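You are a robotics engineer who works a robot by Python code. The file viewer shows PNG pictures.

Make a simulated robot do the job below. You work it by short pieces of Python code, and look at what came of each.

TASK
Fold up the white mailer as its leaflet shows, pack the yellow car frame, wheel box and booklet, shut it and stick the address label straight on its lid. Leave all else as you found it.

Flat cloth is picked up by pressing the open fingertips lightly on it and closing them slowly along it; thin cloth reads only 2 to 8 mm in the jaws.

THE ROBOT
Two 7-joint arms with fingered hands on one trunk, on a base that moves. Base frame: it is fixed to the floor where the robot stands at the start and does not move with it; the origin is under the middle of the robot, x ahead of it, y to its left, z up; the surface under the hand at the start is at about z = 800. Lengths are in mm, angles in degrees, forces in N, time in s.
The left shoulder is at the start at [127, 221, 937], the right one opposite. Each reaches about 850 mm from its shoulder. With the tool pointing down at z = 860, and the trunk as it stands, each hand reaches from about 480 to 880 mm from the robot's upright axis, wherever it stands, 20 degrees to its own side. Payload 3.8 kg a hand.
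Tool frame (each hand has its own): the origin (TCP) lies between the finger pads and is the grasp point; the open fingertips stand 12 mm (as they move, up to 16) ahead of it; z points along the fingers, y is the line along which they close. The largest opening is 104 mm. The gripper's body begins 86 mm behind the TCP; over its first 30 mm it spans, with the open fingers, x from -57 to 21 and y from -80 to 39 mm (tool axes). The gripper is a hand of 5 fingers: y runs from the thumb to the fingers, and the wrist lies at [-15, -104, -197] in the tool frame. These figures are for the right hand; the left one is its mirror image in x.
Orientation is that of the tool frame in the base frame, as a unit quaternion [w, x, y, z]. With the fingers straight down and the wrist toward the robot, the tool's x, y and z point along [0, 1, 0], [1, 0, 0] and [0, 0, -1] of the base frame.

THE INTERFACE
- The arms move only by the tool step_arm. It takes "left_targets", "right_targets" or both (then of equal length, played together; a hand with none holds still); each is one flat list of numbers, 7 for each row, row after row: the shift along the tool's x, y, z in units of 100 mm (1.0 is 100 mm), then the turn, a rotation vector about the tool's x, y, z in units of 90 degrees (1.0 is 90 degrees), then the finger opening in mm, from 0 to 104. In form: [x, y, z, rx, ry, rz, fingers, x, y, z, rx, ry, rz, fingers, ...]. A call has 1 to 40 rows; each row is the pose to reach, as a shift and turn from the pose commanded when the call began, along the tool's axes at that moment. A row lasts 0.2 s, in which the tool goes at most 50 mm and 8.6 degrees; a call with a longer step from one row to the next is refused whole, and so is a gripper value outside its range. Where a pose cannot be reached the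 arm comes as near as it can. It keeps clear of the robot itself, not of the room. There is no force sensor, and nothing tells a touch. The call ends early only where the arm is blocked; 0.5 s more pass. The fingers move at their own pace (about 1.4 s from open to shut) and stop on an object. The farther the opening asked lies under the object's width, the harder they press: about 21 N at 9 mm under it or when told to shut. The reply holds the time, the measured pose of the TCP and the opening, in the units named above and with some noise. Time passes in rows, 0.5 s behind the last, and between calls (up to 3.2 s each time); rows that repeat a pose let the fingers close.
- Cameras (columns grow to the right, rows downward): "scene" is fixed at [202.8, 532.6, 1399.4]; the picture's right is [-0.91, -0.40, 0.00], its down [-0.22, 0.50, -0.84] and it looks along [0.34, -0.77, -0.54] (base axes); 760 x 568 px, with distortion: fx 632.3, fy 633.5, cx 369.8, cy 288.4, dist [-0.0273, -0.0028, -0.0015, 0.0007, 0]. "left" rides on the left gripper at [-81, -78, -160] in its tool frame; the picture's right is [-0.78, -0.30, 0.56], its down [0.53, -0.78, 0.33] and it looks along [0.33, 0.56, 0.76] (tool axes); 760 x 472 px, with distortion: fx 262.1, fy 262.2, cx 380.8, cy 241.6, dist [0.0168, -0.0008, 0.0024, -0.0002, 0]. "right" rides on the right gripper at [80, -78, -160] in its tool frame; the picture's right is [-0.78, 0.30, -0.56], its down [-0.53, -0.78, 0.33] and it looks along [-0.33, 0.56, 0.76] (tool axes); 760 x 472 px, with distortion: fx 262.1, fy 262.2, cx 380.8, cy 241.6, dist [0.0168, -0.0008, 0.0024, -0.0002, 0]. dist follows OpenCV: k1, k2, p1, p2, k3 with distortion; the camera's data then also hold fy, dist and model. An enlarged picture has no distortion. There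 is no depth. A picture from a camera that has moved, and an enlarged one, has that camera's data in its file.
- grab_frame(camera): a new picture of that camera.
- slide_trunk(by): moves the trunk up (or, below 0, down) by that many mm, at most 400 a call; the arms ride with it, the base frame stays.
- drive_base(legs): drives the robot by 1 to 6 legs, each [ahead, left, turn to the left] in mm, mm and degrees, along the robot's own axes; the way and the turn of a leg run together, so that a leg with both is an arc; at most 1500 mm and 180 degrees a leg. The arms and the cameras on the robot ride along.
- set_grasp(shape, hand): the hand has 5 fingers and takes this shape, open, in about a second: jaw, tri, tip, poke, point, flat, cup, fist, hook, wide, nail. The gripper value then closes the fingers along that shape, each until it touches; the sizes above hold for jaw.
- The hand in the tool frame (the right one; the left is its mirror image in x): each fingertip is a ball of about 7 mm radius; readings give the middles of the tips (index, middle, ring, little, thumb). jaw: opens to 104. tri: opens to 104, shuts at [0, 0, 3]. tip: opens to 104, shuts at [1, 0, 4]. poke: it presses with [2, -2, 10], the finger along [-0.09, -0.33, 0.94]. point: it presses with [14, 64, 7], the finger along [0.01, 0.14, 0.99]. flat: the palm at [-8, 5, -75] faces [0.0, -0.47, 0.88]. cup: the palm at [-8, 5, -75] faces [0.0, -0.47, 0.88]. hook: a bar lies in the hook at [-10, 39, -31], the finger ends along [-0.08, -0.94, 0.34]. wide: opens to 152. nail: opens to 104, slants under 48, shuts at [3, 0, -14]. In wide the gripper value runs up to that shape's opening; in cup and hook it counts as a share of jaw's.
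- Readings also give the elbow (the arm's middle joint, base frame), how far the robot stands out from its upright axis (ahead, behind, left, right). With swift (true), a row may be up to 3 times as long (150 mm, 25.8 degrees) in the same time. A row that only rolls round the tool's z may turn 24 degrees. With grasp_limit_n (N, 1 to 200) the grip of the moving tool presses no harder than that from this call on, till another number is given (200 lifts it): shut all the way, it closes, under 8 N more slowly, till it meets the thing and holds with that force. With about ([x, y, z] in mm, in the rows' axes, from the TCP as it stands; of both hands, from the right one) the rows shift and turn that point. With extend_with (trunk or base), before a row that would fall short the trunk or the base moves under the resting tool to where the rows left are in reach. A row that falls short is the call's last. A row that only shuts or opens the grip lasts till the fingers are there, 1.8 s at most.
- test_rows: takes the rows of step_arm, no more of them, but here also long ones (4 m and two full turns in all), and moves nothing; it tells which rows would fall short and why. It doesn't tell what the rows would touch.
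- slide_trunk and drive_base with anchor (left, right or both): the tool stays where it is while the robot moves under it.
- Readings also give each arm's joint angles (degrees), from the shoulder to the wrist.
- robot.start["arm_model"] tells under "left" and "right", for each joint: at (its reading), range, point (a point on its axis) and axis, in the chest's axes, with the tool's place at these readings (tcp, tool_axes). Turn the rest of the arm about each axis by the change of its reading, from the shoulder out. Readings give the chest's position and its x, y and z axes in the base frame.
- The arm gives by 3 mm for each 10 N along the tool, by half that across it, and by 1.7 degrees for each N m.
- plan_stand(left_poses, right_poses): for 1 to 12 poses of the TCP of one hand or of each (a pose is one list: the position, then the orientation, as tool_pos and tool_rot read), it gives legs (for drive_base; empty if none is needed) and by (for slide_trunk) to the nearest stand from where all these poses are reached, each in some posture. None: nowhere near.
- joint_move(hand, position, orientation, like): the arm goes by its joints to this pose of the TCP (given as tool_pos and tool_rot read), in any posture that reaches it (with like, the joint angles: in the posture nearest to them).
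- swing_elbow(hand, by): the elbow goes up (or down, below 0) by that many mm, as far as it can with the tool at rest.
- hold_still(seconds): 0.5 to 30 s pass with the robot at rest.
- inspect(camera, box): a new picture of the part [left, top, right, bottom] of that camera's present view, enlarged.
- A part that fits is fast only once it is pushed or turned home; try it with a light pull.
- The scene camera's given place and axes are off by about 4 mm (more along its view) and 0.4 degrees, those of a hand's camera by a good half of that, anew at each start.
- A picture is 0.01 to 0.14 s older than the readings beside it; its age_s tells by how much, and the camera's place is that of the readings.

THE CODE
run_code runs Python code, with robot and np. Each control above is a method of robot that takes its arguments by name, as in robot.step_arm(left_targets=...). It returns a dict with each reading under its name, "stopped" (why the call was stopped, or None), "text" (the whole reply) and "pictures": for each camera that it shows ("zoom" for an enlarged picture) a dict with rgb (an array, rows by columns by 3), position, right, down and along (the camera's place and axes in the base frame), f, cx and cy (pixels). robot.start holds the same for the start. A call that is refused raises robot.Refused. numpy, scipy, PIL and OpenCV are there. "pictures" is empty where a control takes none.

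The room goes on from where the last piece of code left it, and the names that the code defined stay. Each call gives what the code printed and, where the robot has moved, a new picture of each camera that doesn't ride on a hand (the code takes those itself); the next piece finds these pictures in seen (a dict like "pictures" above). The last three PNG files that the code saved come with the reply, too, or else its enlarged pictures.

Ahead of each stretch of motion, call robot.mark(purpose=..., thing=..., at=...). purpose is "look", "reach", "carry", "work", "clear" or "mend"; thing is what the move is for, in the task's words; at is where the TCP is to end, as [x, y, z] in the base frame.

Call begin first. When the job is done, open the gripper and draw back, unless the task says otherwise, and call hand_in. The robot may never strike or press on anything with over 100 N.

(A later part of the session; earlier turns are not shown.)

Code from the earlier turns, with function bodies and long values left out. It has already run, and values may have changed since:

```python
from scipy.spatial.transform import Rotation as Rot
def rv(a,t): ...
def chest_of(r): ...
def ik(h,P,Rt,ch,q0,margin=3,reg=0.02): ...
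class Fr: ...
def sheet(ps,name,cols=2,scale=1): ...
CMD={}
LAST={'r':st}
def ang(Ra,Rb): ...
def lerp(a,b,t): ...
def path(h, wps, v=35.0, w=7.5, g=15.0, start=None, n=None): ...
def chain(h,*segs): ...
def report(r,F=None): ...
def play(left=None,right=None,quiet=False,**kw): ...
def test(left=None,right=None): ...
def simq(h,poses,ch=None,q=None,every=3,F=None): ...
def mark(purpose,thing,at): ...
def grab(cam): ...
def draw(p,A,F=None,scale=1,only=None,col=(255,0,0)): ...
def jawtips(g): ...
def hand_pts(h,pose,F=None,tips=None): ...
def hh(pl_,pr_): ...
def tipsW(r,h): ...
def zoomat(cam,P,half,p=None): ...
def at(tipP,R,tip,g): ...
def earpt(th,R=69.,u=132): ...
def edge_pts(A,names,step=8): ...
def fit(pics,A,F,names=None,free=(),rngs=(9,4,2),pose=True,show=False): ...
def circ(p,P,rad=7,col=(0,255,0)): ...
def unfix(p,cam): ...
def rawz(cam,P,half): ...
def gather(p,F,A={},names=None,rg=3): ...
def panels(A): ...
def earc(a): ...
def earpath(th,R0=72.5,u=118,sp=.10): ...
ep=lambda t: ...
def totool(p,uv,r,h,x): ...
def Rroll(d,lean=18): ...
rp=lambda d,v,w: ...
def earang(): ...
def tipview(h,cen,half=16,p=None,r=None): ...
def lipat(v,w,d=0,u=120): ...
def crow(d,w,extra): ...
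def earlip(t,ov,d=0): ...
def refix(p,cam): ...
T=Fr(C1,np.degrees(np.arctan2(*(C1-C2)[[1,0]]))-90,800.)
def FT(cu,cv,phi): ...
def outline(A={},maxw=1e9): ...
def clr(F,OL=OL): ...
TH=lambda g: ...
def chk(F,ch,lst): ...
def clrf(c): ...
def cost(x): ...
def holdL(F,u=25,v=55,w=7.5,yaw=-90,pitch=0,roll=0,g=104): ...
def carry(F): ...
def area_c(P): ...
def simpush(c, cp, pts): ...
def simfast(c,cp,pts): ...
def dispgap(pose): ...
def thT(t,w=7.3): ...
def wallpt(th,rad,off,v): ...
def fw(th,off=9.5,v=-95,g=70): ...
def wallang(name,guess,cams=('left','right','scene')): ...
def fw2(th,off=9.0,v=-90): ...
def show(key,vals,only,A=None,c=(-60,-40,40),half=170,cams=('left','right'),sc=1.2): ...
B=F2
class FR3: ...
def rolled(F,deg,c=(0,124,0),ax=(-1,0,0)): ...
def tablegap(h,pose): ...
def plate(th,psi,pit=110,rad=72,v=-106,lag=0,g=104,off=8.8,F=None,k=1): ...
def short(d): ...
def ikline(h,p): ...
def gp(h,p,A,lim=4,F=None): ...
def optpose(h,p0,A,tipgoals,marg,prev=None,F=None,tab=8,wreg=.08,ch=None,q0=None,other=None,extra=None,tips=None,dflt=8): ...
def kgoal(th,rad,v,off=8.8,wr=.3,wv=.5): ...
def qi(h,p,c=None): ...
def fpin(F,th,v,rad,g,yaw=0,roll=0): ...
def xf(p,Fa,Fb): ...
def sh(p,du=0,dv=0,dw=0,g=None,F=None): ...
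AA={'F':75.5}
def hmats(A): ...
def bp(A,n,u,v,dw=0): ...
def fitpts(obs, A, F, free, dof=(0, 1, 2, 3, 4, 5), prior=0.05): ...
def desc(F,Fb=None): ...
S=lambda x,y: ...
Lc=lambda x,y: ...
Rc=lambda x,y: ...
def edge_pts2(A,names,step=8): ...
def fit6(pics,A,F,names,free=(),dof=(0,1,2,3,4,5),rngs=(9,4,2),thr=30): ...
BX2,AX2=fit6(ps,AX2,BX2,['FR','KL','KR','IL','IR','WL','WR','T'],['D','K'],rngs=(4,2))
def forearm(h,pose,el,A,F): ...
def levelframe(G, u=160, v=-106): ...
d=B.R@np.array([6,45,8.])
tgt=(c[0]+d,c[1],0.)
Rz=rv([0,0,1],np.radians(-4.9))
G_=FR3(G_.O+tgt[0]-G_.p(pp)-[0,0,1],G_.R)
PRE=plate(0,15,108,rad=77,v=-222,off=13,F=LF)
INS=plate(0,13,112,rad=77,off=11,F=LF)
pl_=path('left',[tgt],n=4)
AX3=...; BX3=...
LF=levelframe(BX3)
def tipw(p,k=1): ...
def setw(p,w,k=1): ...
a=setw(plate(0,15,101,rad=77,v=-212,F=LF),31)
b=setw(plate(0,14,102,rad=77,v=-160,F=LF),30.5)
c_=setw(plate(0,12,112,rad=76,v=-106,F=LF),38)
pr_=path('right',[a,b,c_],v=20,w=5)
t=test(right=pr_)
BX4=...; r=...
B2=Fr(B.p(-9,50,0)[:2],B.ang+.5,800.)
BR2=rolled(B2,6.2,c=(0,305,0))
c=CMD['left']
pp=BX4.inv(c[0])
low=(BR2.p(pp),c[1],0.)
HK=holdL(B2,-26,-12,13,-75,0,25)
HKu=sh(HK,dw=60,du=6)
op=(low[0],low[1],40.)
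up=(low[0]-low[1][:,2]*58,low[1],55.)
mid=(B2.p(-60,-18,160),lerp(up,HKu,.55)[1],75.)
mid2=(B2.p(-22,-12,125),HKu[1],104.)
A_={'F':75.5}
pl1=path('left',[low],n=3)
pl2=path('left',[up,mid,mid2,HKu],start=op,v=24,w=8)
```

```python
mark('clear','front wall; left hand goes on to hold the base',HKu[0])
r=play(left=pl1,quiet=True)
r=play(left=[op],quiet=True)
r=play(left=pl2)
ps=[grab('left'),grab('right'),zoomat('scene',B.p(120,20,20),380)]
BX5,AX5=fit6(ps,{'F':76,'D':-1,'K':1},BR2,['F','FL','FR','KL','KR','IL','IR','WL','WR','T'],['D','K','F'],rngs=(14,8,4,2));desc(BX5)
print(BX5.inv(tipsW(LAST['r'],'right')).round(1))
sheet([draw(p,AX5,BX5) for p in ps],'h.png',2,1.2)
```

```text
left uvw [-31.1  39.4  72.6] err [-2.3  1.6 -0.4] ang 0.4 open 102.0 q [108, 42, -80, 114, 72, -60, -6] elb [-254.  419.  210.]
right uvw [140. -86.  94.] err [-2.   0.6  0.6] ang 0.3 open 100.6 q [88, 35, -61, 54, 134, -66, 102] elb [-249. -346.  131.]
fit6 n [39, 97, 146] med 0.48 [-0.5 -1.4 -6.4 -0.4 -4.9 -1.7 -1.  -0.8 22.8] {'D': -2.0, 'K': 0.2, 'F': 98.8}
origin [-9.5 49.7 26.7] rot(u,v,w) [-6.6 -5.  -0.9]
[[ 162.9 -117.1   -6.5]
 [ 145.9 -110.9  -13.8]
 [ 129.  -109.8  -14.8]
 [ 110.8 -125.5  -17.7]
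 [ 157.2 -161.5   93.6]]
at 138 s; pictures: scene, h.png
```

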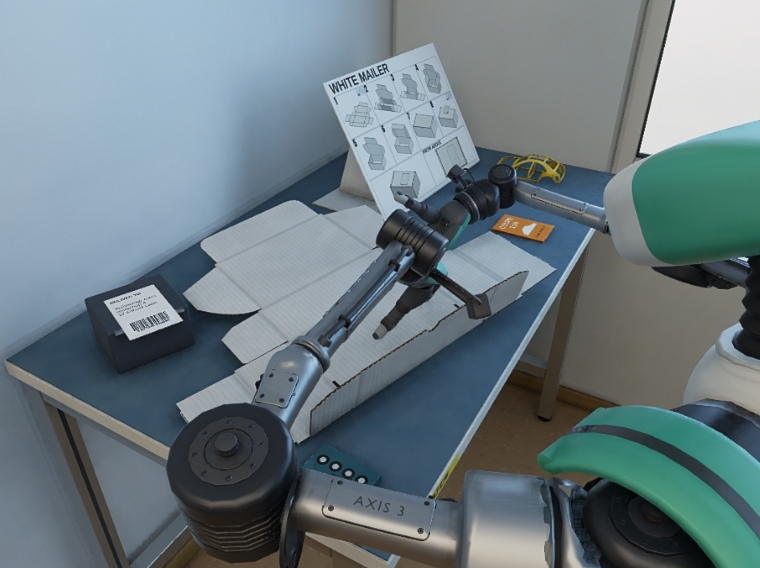

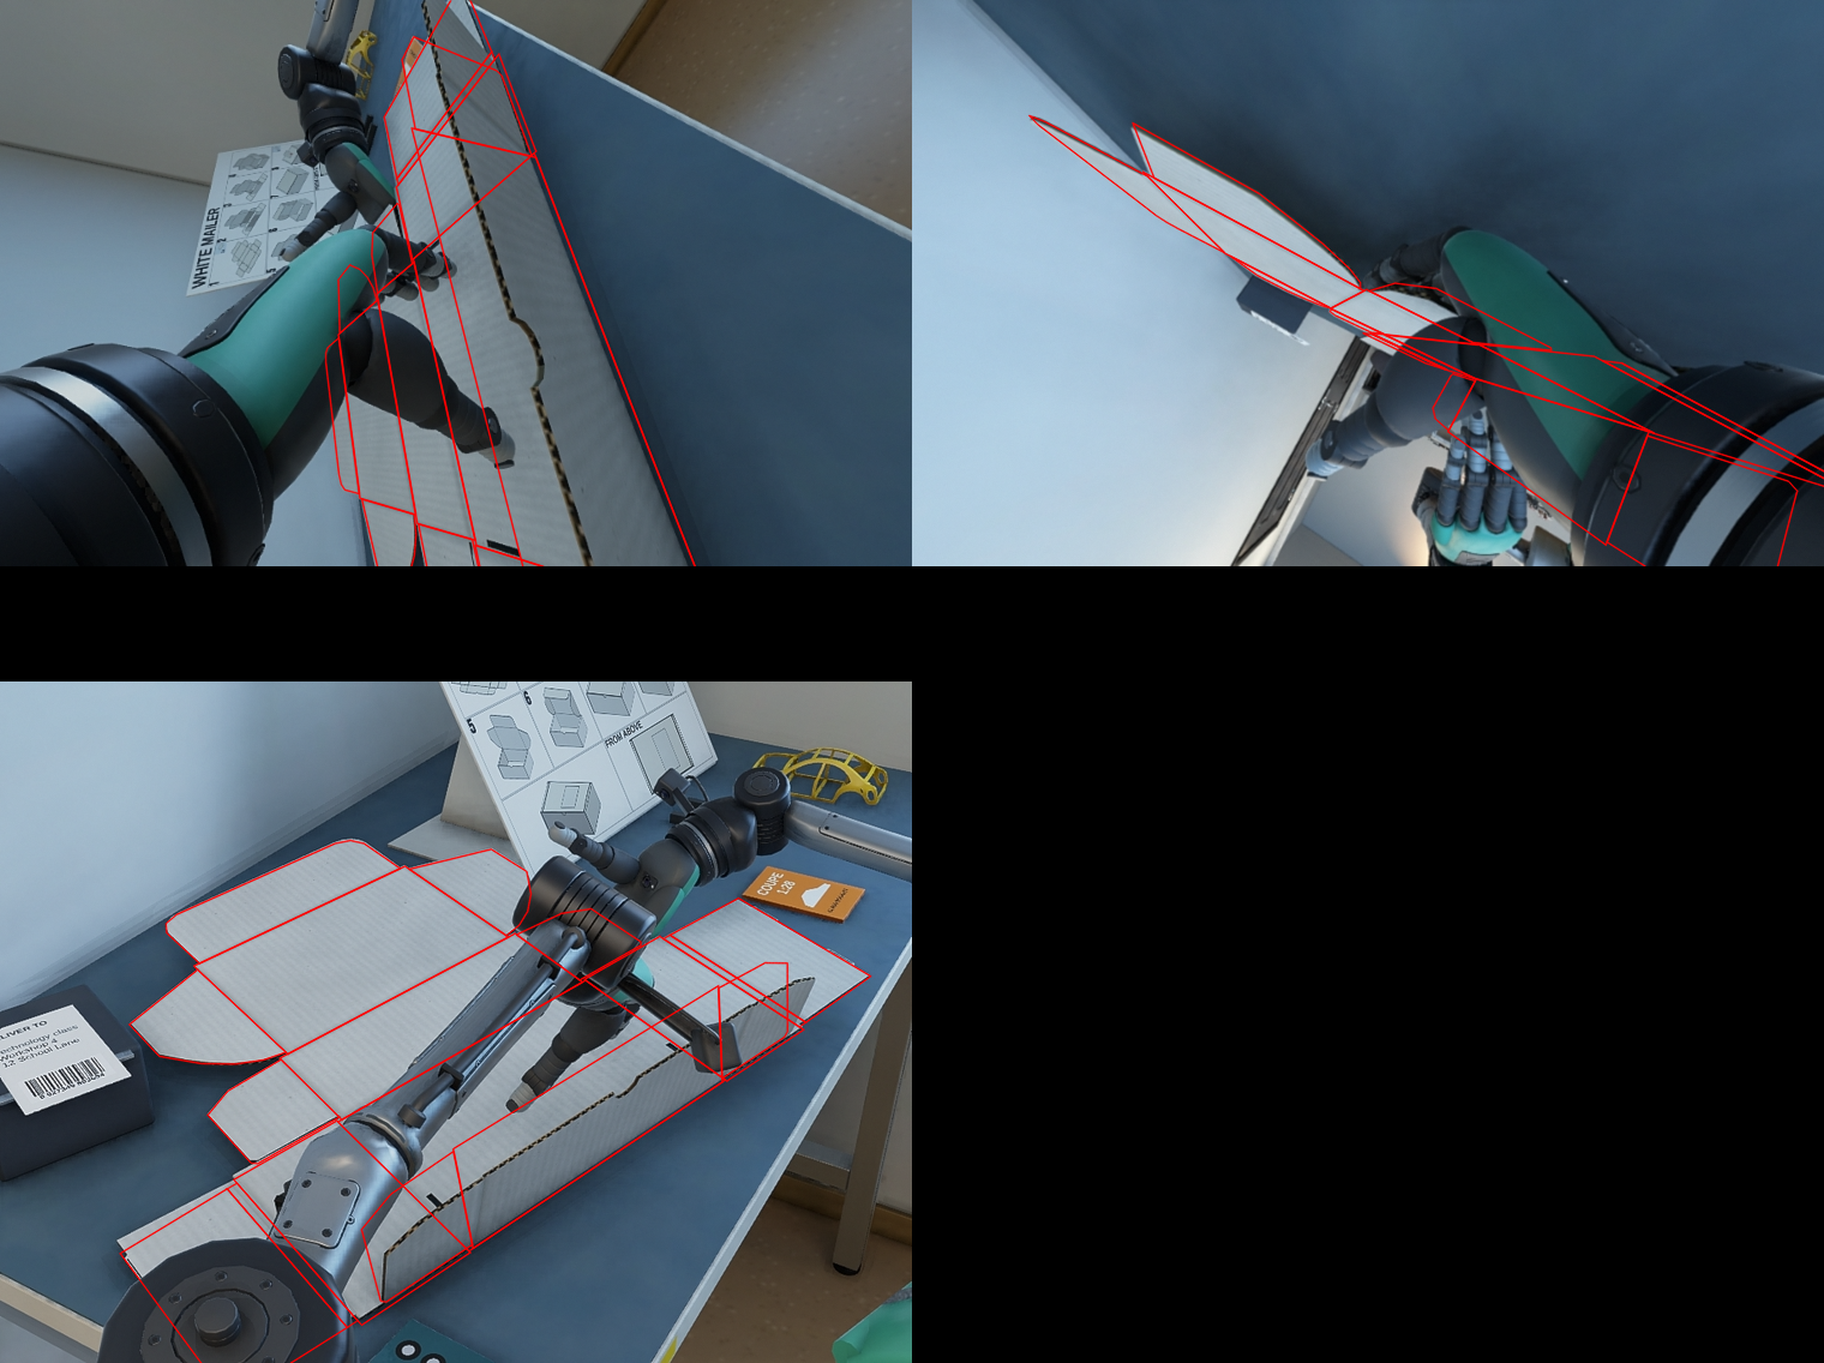

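```python
BX5,AX5=fit6(ps,{'F':78,'D':-2,'K':0,'SL':6},BX5,['F','FL','FR','KL','KR','IL','IR','WL','WR','T'],['D','K','F','SL'],rngs=(8,4,2));desc(BX5)
Bold=B
pc=BX5.p(-79,0,0);yaw=np.degrees(np.arctan2(-BX5.R[0,1],BX5.R[1,1]));B3=Fr((0,0),yaw,800.);B3=Fr((pc+79*B3.R[:,0])[:2],yaw,800.);desc(B3)
B=B3;print(clr(B),T.inv(B.O).round(),T.ang-B.ang,T.inv(B.p(-73.8,-305,0)).round())
print(B.inv(tipsW(LAST['r'],'right')).round())
KP={};prev=None;q=np.array(LAST['r']['right_joint angles'],float);ch=chest_of(LAST['r'])
for th,psi,pit,lag in((42,8,118,-3),(52,0,118,0),(65,-7,118,0),(80,-14,118,0),(95,-22,118,3),(110,-28,121,6),(122,-32,123,10)):
    p0=plate(th,psi,pit,lag=lag,rad=68,v=-110);Pg,Wt=kgoal(th,68,-110)
    p=optpose('right',p0,{'F':75,'K':th},[(1,Pg,Wt)],{'K':-.5,'D':1,'KR':4,'WR':3},tab=9,wreg=.3);KP[th]=p
    q,e,a,el=ik('right',p[0],p[1],ch,q)
    print(th,tablegap('right',p),gp('right',p,{'F':75,'K':th},4),'tip',tipw(p).round(),'step %.0f'%(ang(p[1],prev[1] if prev else CMD['right'][1])),q.round().astype(int).tolist(),round(e+3*a),B.inv(el).round(),forearm('right',p,el,{'F':75,'K':th},B));prev=p
HK=holdL(B,-26,-14,13,-75,0,25)
for w in (60,45,30,15,0):
    f=w/60;G=FR3(BX5.O*f+B.O*(1-f),B.R@Rot.from_rotvec(Rot.from_matrix(B.R.T@BX5.R).as_rotvec()*f).as_matrix())
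    print(w,gp('left',sh(HK,dw=w*.6),{'F':AX5['F']},15,F=G))
print([gp('left',HK,{'F':77,'K':th},15) for th in(110,122)],hh(HK,KP[122]),hh(HK,KP[110]))
```

```text
fit6 n [36, 104, 195] med 0.38 [-0.1 -0.4 -0.2  0.   0.9  0.1 -1.1  2.2 -2.  -1.8] {'D': -3.1, 'K': 2.2, 'F': 76.0, 'SL': 4.2}
origin [-9.5 49.3 26.5] rot(u,v,w) [-6.5 -4.1 -0.9]
origin [-9.3 48.6  0. ] rot(u,v,w) [ 0.   0.  -1.1]
{'wheel': 0, 'disp': 23, 'leaf': 57, 'book': 123, 'wall': 91} [ 175. -314.    0.] 20.99528376319646 [  -3. -572.    0.]
[[ 162. -115.   48.]
 [ 146. -109.   38.]
 [ 130. -109.   36.]
 [ 112. -125.   33.]
 [ 148. -147.  151.]]
42 (7, 'f3') {'f2-K': 2, 'f1-K': 0, 'f0-K': 3, 'f0-D': 1, 'f2-KR': 3, 'f1-KR': 3, 'palm-KR': 4, 'f0-WR': 1} tip [ 143. -111.   47.] step 43 [87, 27, -53, 38, 136, -80, 51] 0 [-220. -365.  121.] {}
52 (8, 'f3') {'f2-K': 2, 'f1-K': 0, 'f0-K': 1, 'f0-D': 1, 'f0-KR': 4, 'f0-WR': 2} tip [ 130. -109.   52.] step 10 [81, 31, -50, 48, 137, -76, 43] 0 [-236. -385.  104.] {}
65 (18, 'f3') {'f2-K': 2, 'f1-K': 0, 'f0-K': 0, 'f0-D': 1, 'f2-KR': 4, 'f0-KR': 4, 'f0-WR': 3} tip [ 116. -110.   60.] step 15 [80, 34, -49, 53, 135, -76, 31] 0 [-244. -396.  101.] {}
80 (32, 'f3') {'f2-K': 3, 'f1-K': 0, 'f0-K': 0, 'f0-D': 1, 'f2-KR': 3, 'f0-KR': 4, 'f0-WR': 3} tip [ 100. -110.   67.] step 17 [78, 39, -48, 65, 130, -71, 23] 0 [-261. -421.  100.] {}
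95 (41, 'f3') {'f2-K': 2, 'f1-K': 0, 'f0-K': 1, 'f0-D': 2, 'f2-KR': 2} tip [  82. -110.   70.] step 15 [76, 46, -48, 79, 124, -65, 19] 0 [-280. -446.  105.] {}
110 (45, 'f3') {'f2-K': 1, 'f1-K': 0, 'f0-K': 2, 'f0-D': 3, 'f2-KR': 1} tip [  64. -110.   69.] step 13 [75, 51, -48, 88, 119, -61, 15] 0 [-297. -464.  109.] {}
122 (45, 'f3') {'f2-K': 1, 'f1-K': 0, 'f0-K': 3, 'f2-KR': 1, 'th-WR': 3} tip [  51. -110.   64.] step 8 [72, 54, -47, 95, 116, -57, 11] 0 [-313. -477.  110.] {}
60 {'f2-base': 15, 'f1-base': 5, 'f0-base': -1}
45 {'f2-base': 15, 'f1-base': 5, 'f0-base': -1, 'th-base': 13}
30 {'f2-base': 15, 'f1-base': 4, 'f0-base': -2, 'th-base': 9}
15 {'f2-base': 15, 'f1-base': 4, 'f0-base': -2, 'th-base': 5, 'th-F': 14}
0 {'f2-base': 14, 'f1-base': 4, 'f0-base': -3, 'th-base': 0, 'th-F': 11}
[{'f2-base': 14, 'f1-base': 4, 'f0-base': -3, 'th-base': 0, 'palm-F': 15, 'th-F': 9}, {'f2-base': 14, 'f1-base': 4, 'f0-base': -3, 'th-base': 0, 'palm-F': 15, 'th-F': 9, 'f3-K': 15, 'palm-D': 9, 'f3-D': 9, 'wrist-T': 12}] (41, np.str_('f3'), np.str_('f0')) (54, np.str_('f3'), np.str_('f0'))
at 138 s; pictures: none, as the robot has not moved
```

```python
def atw(p,w): return sh(p,dw=w-B.inv(p[0])[2])
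c=CMD['right']
def blend(a,b,t,k=1):
    p=lerp(a,b,t);tp=jawtips(p[2])[k];P=(1-t)*(a[0]+a[1]@tp)+t*(b[0]+b[1]@tp);return (P-p[1]@tp,p[1],p[2])
ts=[0,.04,.14,.28,.46,.64,.82,1,1]
pr_=[blend(c,KP[42],t) for t in ts]
pl_=[sh(atw(HK,w),du=du) for w,du in zip((60,46,35,26,21,17,13,9.5,6.5),(6,6,5,3,2,1,0,0,0))]
print([tablegap('right',p) for p in pr_])
mark('work','back wall: hold the base down and raise the wall',KP[122][0])
r=play(left=pl_,right=pr_)
print(B.inv(tipsW(r,'left')).round(1));print(B.inv(tipsW(r,'right')).round(1))
ps=[grab('left'),grab('right'),zoomat('scene',B.p(80,20,60),380)]
ALL=['F','FL','FR','KL','KR','IL','IR','WL','WR','T']
BX6,AX6=fit6(ps,{'F':76,'D':0,'K':42},B,ALL,['D','K','F'],rngs=(12,8,4,2));desc(BX6)
sheet([draw(p,AX6,BX6) for p in ps],'h.png',2,1.2)
```

```text
[(15, 'f1'), (15, 'f1'), (15, 'f1'), (15, 'f2'), (13, 'f3'), (10, 'f3'), (8, 'f3'), (7, 'f3'), (7, 'f3')]
left uvw [-24.4 -16.   14. ] err [ 1.6 -2.   7.5] ang 1.7 open 96.4 q [101, 44, -84, 116, 63, -53, -5] elb [-254.  374.  181.]
right uvw [ 117.  -139.4   93.2] err [-2.2 -0.9 -1.7] ang 0.5 open 100.6 q [86, 28, -53, 39, 136, -79, 51] elb [-224. -368.  123.]
[[-10.  -74.2  12.4]
 [  1.4 -69.6  16. ]
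 [ 15.9 -67.7  27.5]
 [ 19.8 -62.   50.9]
 [-38.6  42.8  12.6]]
[[ 147.6 -114.8   60.4]
 [ 140.9 -112.8   44.8]
 [ 129.9 -116.2   32.3]
 [ 123.  -135.9   20.1]
 [  81.8 -161.7  136.4]]
fit6 n [40, 82, 205] med 0.58 [-2.   1.1  7.9 -0.2 -2.8  0.2  0.1 -6.6 -4.4] {'D': 0.1, 'K': 35.4, 'F': 71.6}
origin [-2.   1.1  7.9] rot(u,v,w) [-0.2 -2.8  0.2]
at 141 s; pictures: scene, h.png
```

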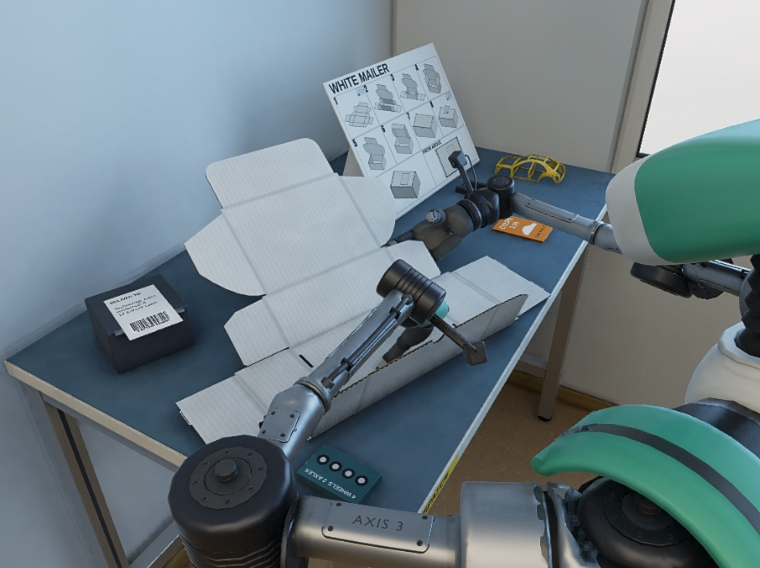

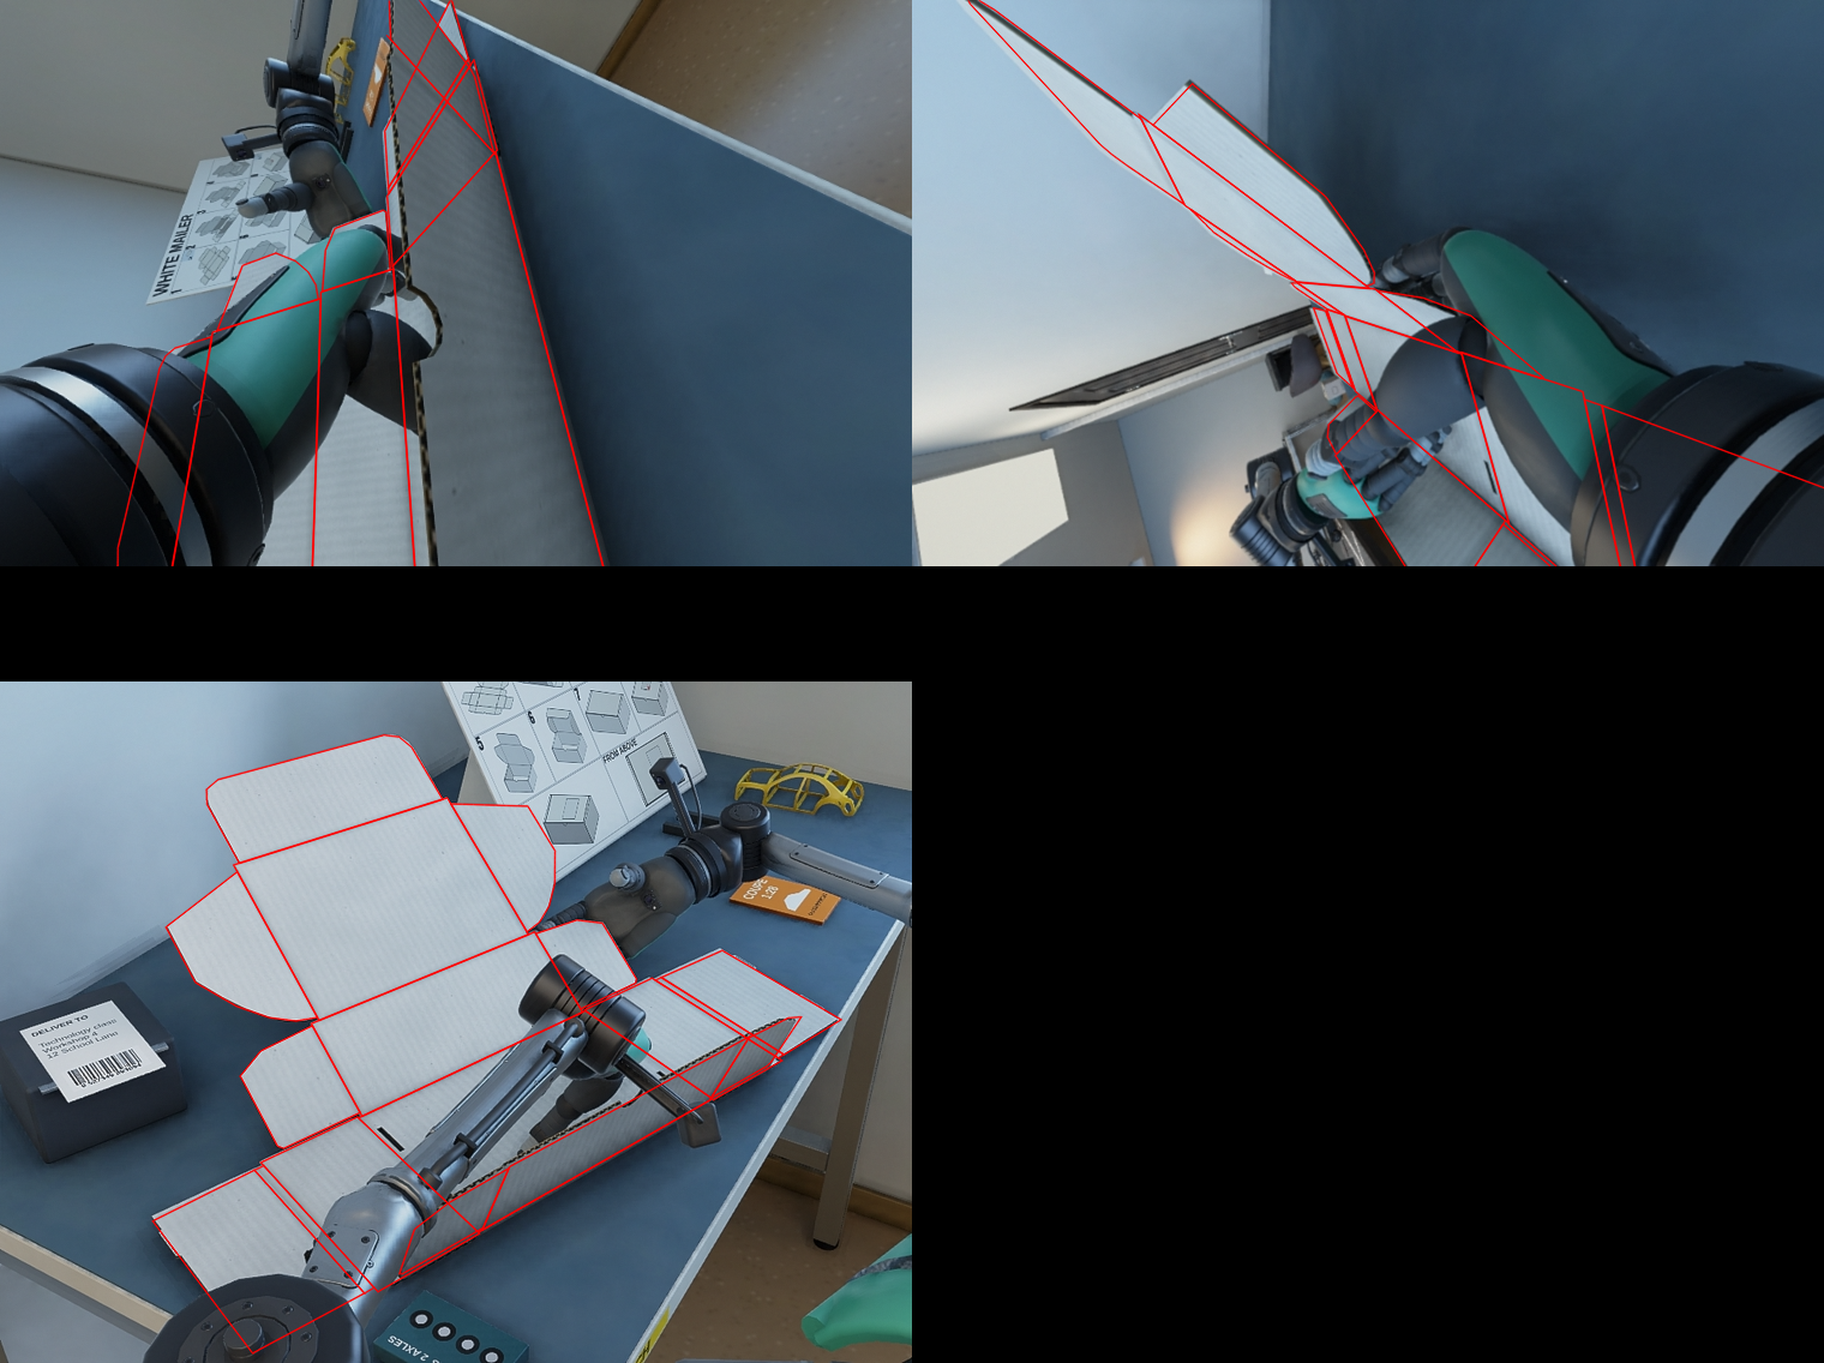

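```python
def kpath(ths,n=None,F=None,**kw):
    ks=sorted(KP);o=[]
    for th in ths:
        i=min(np.searchsorted(ks,th,side='right')-1,len(ks)-2);p=blend(KP[ks[i]],KP[ks[i+1]],(th-ks[i])/(ks[i+1]-ks[i]));o.append(xf(p,B3,F) if F else p)
    return o
pr_=kpath(np.arange(48,122.1,6.15))+[KP[122]]
pl_=[atw(HK,5.5)]
r=play(left=pl_,right=pr_)
print(B.inv(tipsW(r,'left')).round(1));print(B.inv(tipsW(r,'right')).round(1))
ps=[grab('left'),grab('right'),zoomat('scene',B.p(20,0,120),380)]
BX7,AX7=fit6(ps,{'F':76,'D':0,'K':116},B,ALL,['D','K'],dof=(0,1,5),rngs=(20,12,8,4,2));desc(BX7)
sheet([draw(p,AX7,BX7) for p in ps],'h.png',2,1.2)
```

```text
left uvw [-28.6 -17.9  14.7] err [-2.6 -3.9  9.2] ang 1.3 open 92.0 q [101, 44, -84, 116, 64, -53, -6] elb [-259.  371.  181.]
right uvw [  -5.  -136.    73.4] err [-1.7 -1.   2. ] ang 0.4 open 101.1 q [72, 55, -48, 96, 116, -56, 11] elb [-315. -483.  114.]
[[-19.3 -72.1  10.2]
 [ -2.6 -72.2  17.3]
 [ 11.1 -70.1  27.7]
 [ 15.2 -64.5  51.1]
 [-42.8  37.6  13. ]]
[[  38.6 -105.3   79. ]
 [  49.6 -111.8   66.3]
 [  57.3 -122.1   55.2]
 [  65.6 -144.9   55.4]
 [ -58.6 -162.5   67.7]]
fit6 n [25, 29, 168] med 0.68 [-2.9  1.2 -1.  -0.7  3.9] {'D': -0.7, 'K': 119.9}
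origin [-2.9  1.2  0. ] rot(u,v,w) [ 0.  0. -1.]
at 146 s; pictures: scene, h.png
```

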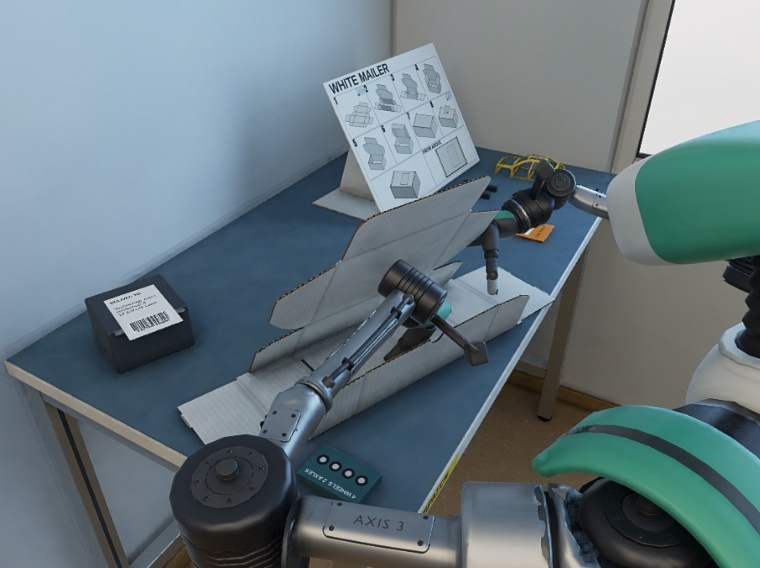

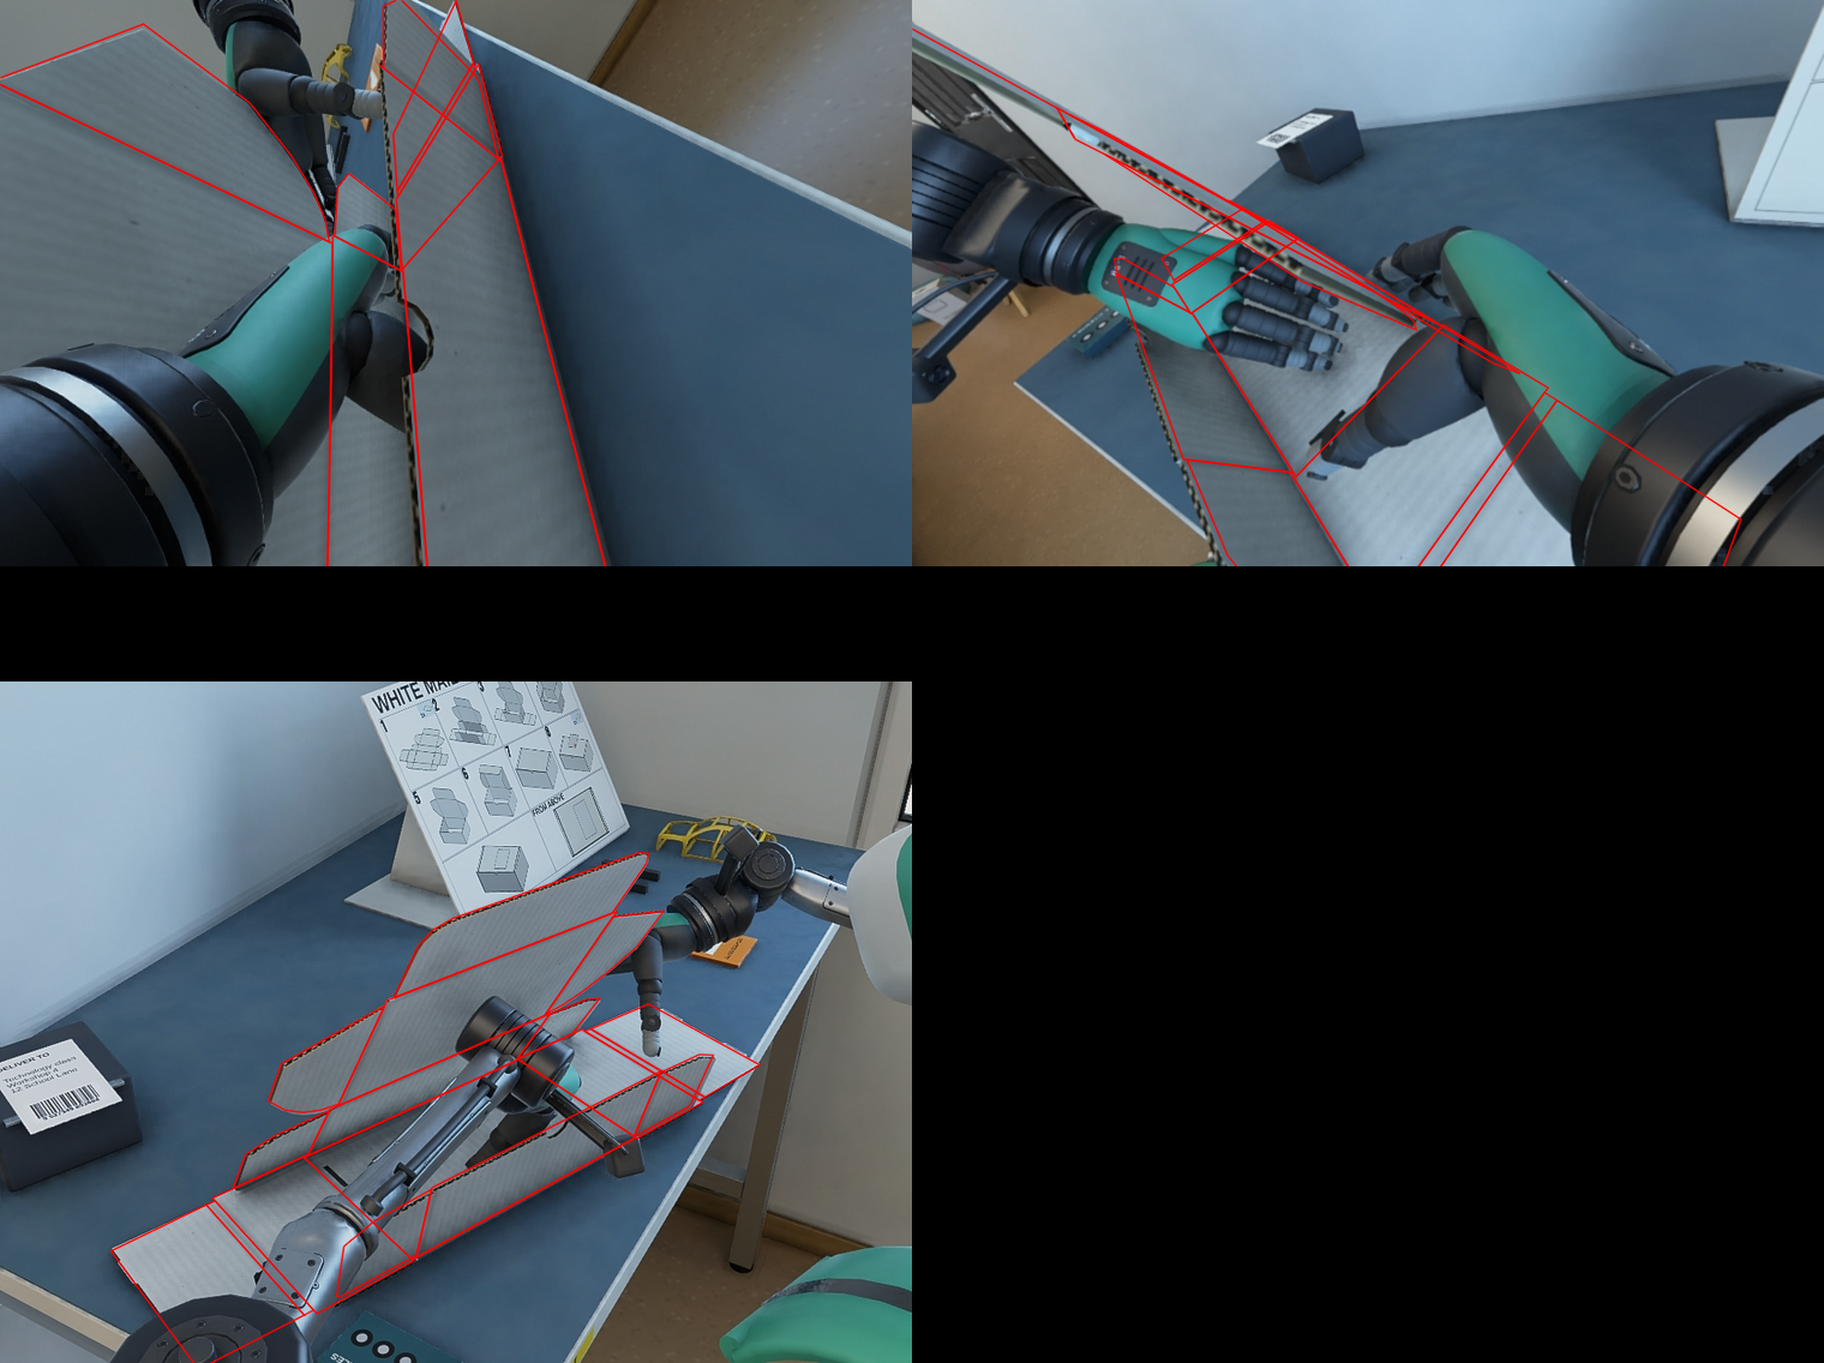

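```python
B=Fr(BX7.O[:2],B.ang-1.0,800.)
pr_=kpath(np.linspace(114,54,9),F=B)
mark('clear','back wall',pr_[-1][0])
r=play(right=pr_)
print(B.inv(tipsW(r,'right')).round(1))
ps=[grab('left'),grab('right'),zoomat('scene',B.p(80,0,120),380)]
BX7,AA=fit6(ps,{'F':76,'D':0,'K':60},B,ALL,['D','K','F'],dof=(0,1,5),rngs=(20,12,8,4,2));desc(BX7)
sheet([draw(p,AA,BX7) for p in ps],'h.png',2,1.2)
```

```text
Traceback (most recent call last):
  File "code104", line 4, in <module>
    r=play(right=pr_)
  File "code13", line 52, in play
    r=robot.step_arm(**a,**kw);LAST['r']=r
Refused: row 9 steps farther than a row can; nothing moved
at 147 s; pictures: scene
```

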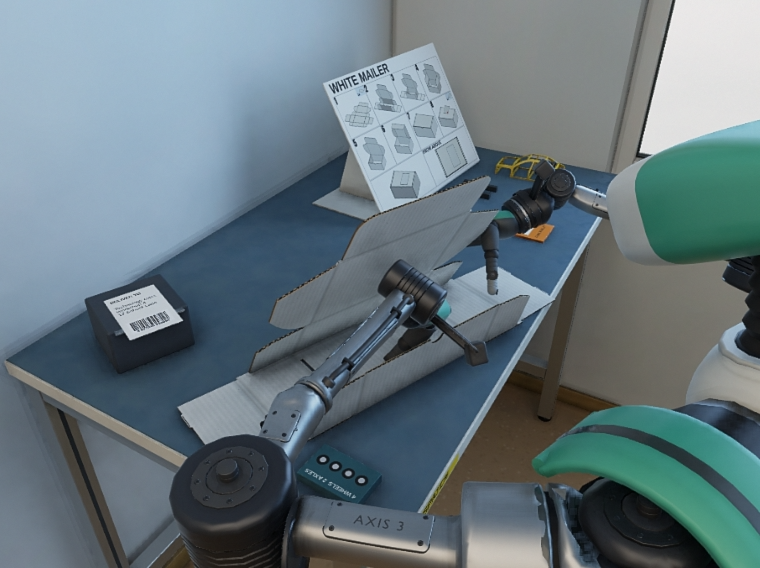

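```python
pr_=kpath(np.linspace(114,54,10),F=B)
r=play(right=pr_)
print(B.inv(tipsW(r,'right')).round(1))
ps=[grab('left'),grab('right'),zoomat('scene',B.p(80,0,120),380)]
BX7,AA=fit6(ps,{'F':76,'D':0,'K':60},B,ALL,['D','K','F'],dof=(0,1,5),rngs=(20,12,8,4,2));desc(BX7)
sheet([draw(p,AA,BX7) for p in ps],'h.png',2,1.2)
```

```text
left uvw [-24.9 -17.   13.3] err [-2.  -1.4  7.8] ang 1.3 open 89.8 q [102, 44, -84, 116, 64, -53, -6] elb [-261.  367.  181.]
right uvw [  93.7 -138.5   95.1] err [-1.5  0.2  0.8] ang 0.6 open 100.6 q [79, 34, -50, 54, 137, -73, 42] elb [-237. -403.   99.]
[[ 135.9 -109.7   67.8]
 [ 126.4 -109.7   53.6]
 [ 118.5 -113.1   39. ]
 [ 115.3 -132.7   25.2]
 [  51.  -163.6  129.1]]
fit6 n [34, 91, 201] med 0.49 [-1.9 -0.5  0.3 -0.5 -6.1 -2.5] {'D': -0.5, 'K': 53.9, 'F': 73.5}
origin [-1.9 -0.5  0. ] rot(u,v,w) [0.  0.  0.3]
at 152 s; pictures: scene, h.png
```

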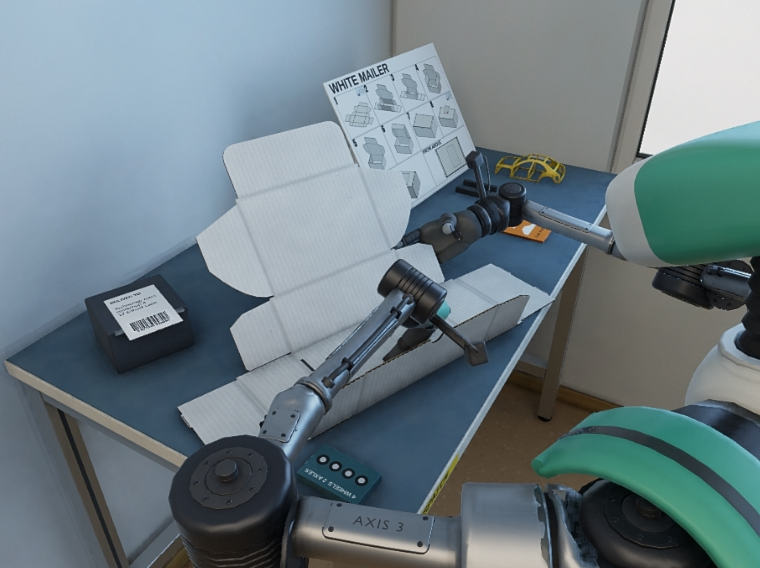

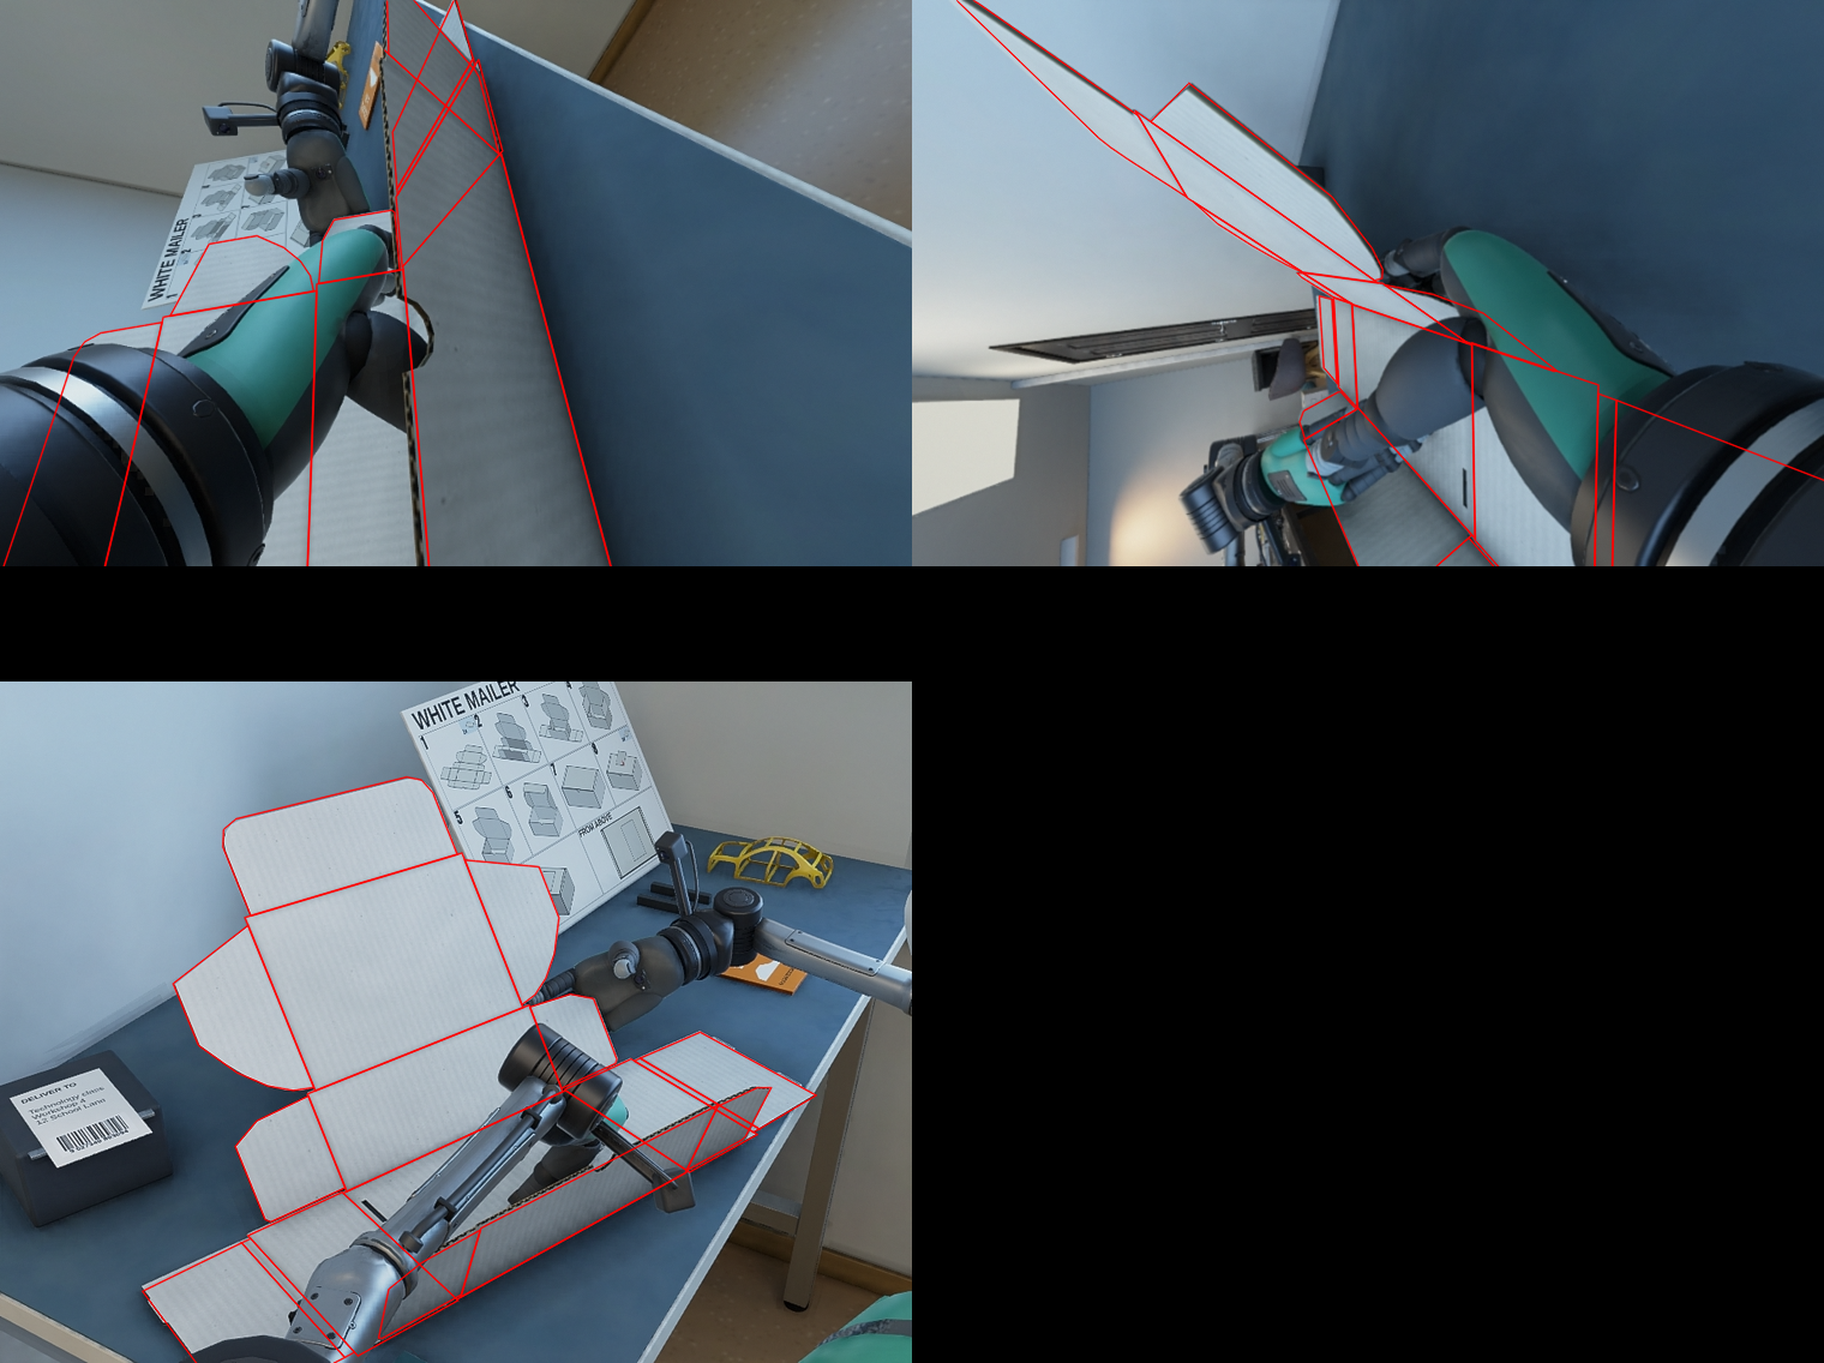

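```python
B=Fr(BX7.O[:2],B.ang+.3,800.)
print('corner',T.inv(B.p(-73.8,-305,0)).round(),'left corner',T.inv(B.p(-73.8,305,0)).round(),T.ang-B.ang)
c=CMD['left'];H1=holdL(B,-5,42,6.5)
pl_=chain('left',([sh(c,dw=20)],dict(v=12)),([atw(H1,26)],dict(v=20,w=7)))
c=CMD['right'];pr_=[c,c]+path('right',[sh(c,du=-17)],n=4)
print([gp('left',p,AA,8) for p in pl_])
mark('work','mailer blank: turn it so that its right side panel overhangs the edge',pr_[-1][0])
r=play(left=pl_,right=pr_)
ps=[grab('left'),grab('right'),zoomat('scene',B.p(60,0,100),400)]
G_=Fr(B.p(-8,0,0)[:2],B.ang-2.5,800.)
BX7,AA=fit6(ps,AA,G_,ALL,['K','F'],dof=(0,1,5),rngs=(16,10,6,4,2));desc(BX7)
def flat(G): return Fr(G.O[:2],np.degrees(np.arctan2(G.R[1,0],G.R[0,0])),800.)
B=flat(BX7);print('corner',T.inv(B.p(-73.8,-305,0)).round(),'left corner',T.inv(B.p(-73.8,305,0)).round(),T.ang-B.ang)
print(B.inv(tipsW(r,'right')).round(1))
sheet([draw(p,AA,B) for p in ps],'h.png',2,1.2)
```

```text
corner [ -11. -567.    0.] left corner [215.  -1.   0.] 21.69528376319646
[{'f1-base': 6, 'f0-base': 0, 'th-base': 3}, {}, {}, {}, {}, {}, {}]
left uvw [-7.7 43.9 25.9] err [-2.7  1.9 -0.1] ang 0.3 open 97.3 q [100, 40, -76, 87, 110, -72, -48] elb [-243.  354.  180.]
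right uvw [  78.3 -138.1   94.9] err [-1.1  0.6  0.6] ang 0.4 open 100.6 q [76, 38, -49, 62, 138, -70, 44] elb [-252. -421.   93.]
fit6 n [95, 80, 199] med 0.66 [-3.8  5.5 -1.2 -1.1  2. ] {'K': 52.9, 'F': 75.5}
origin [-11.5   5.7   0. ] rot(u,v,w) [ 0.   0.  -3.7]
corner [ -35. -546.    0.] left corner [226.   5.   0.] 25.37365150137171
[[ 141.2 -106.2   66.8]
 [ 129.7 -107.1   53.3]
 [ 122.  -110.9   38.7]
 [ 119.8 -130.7   24.9]
 [  57.8 -165.1  129.1]]
at 155 s; pictures: scene, h.png
```

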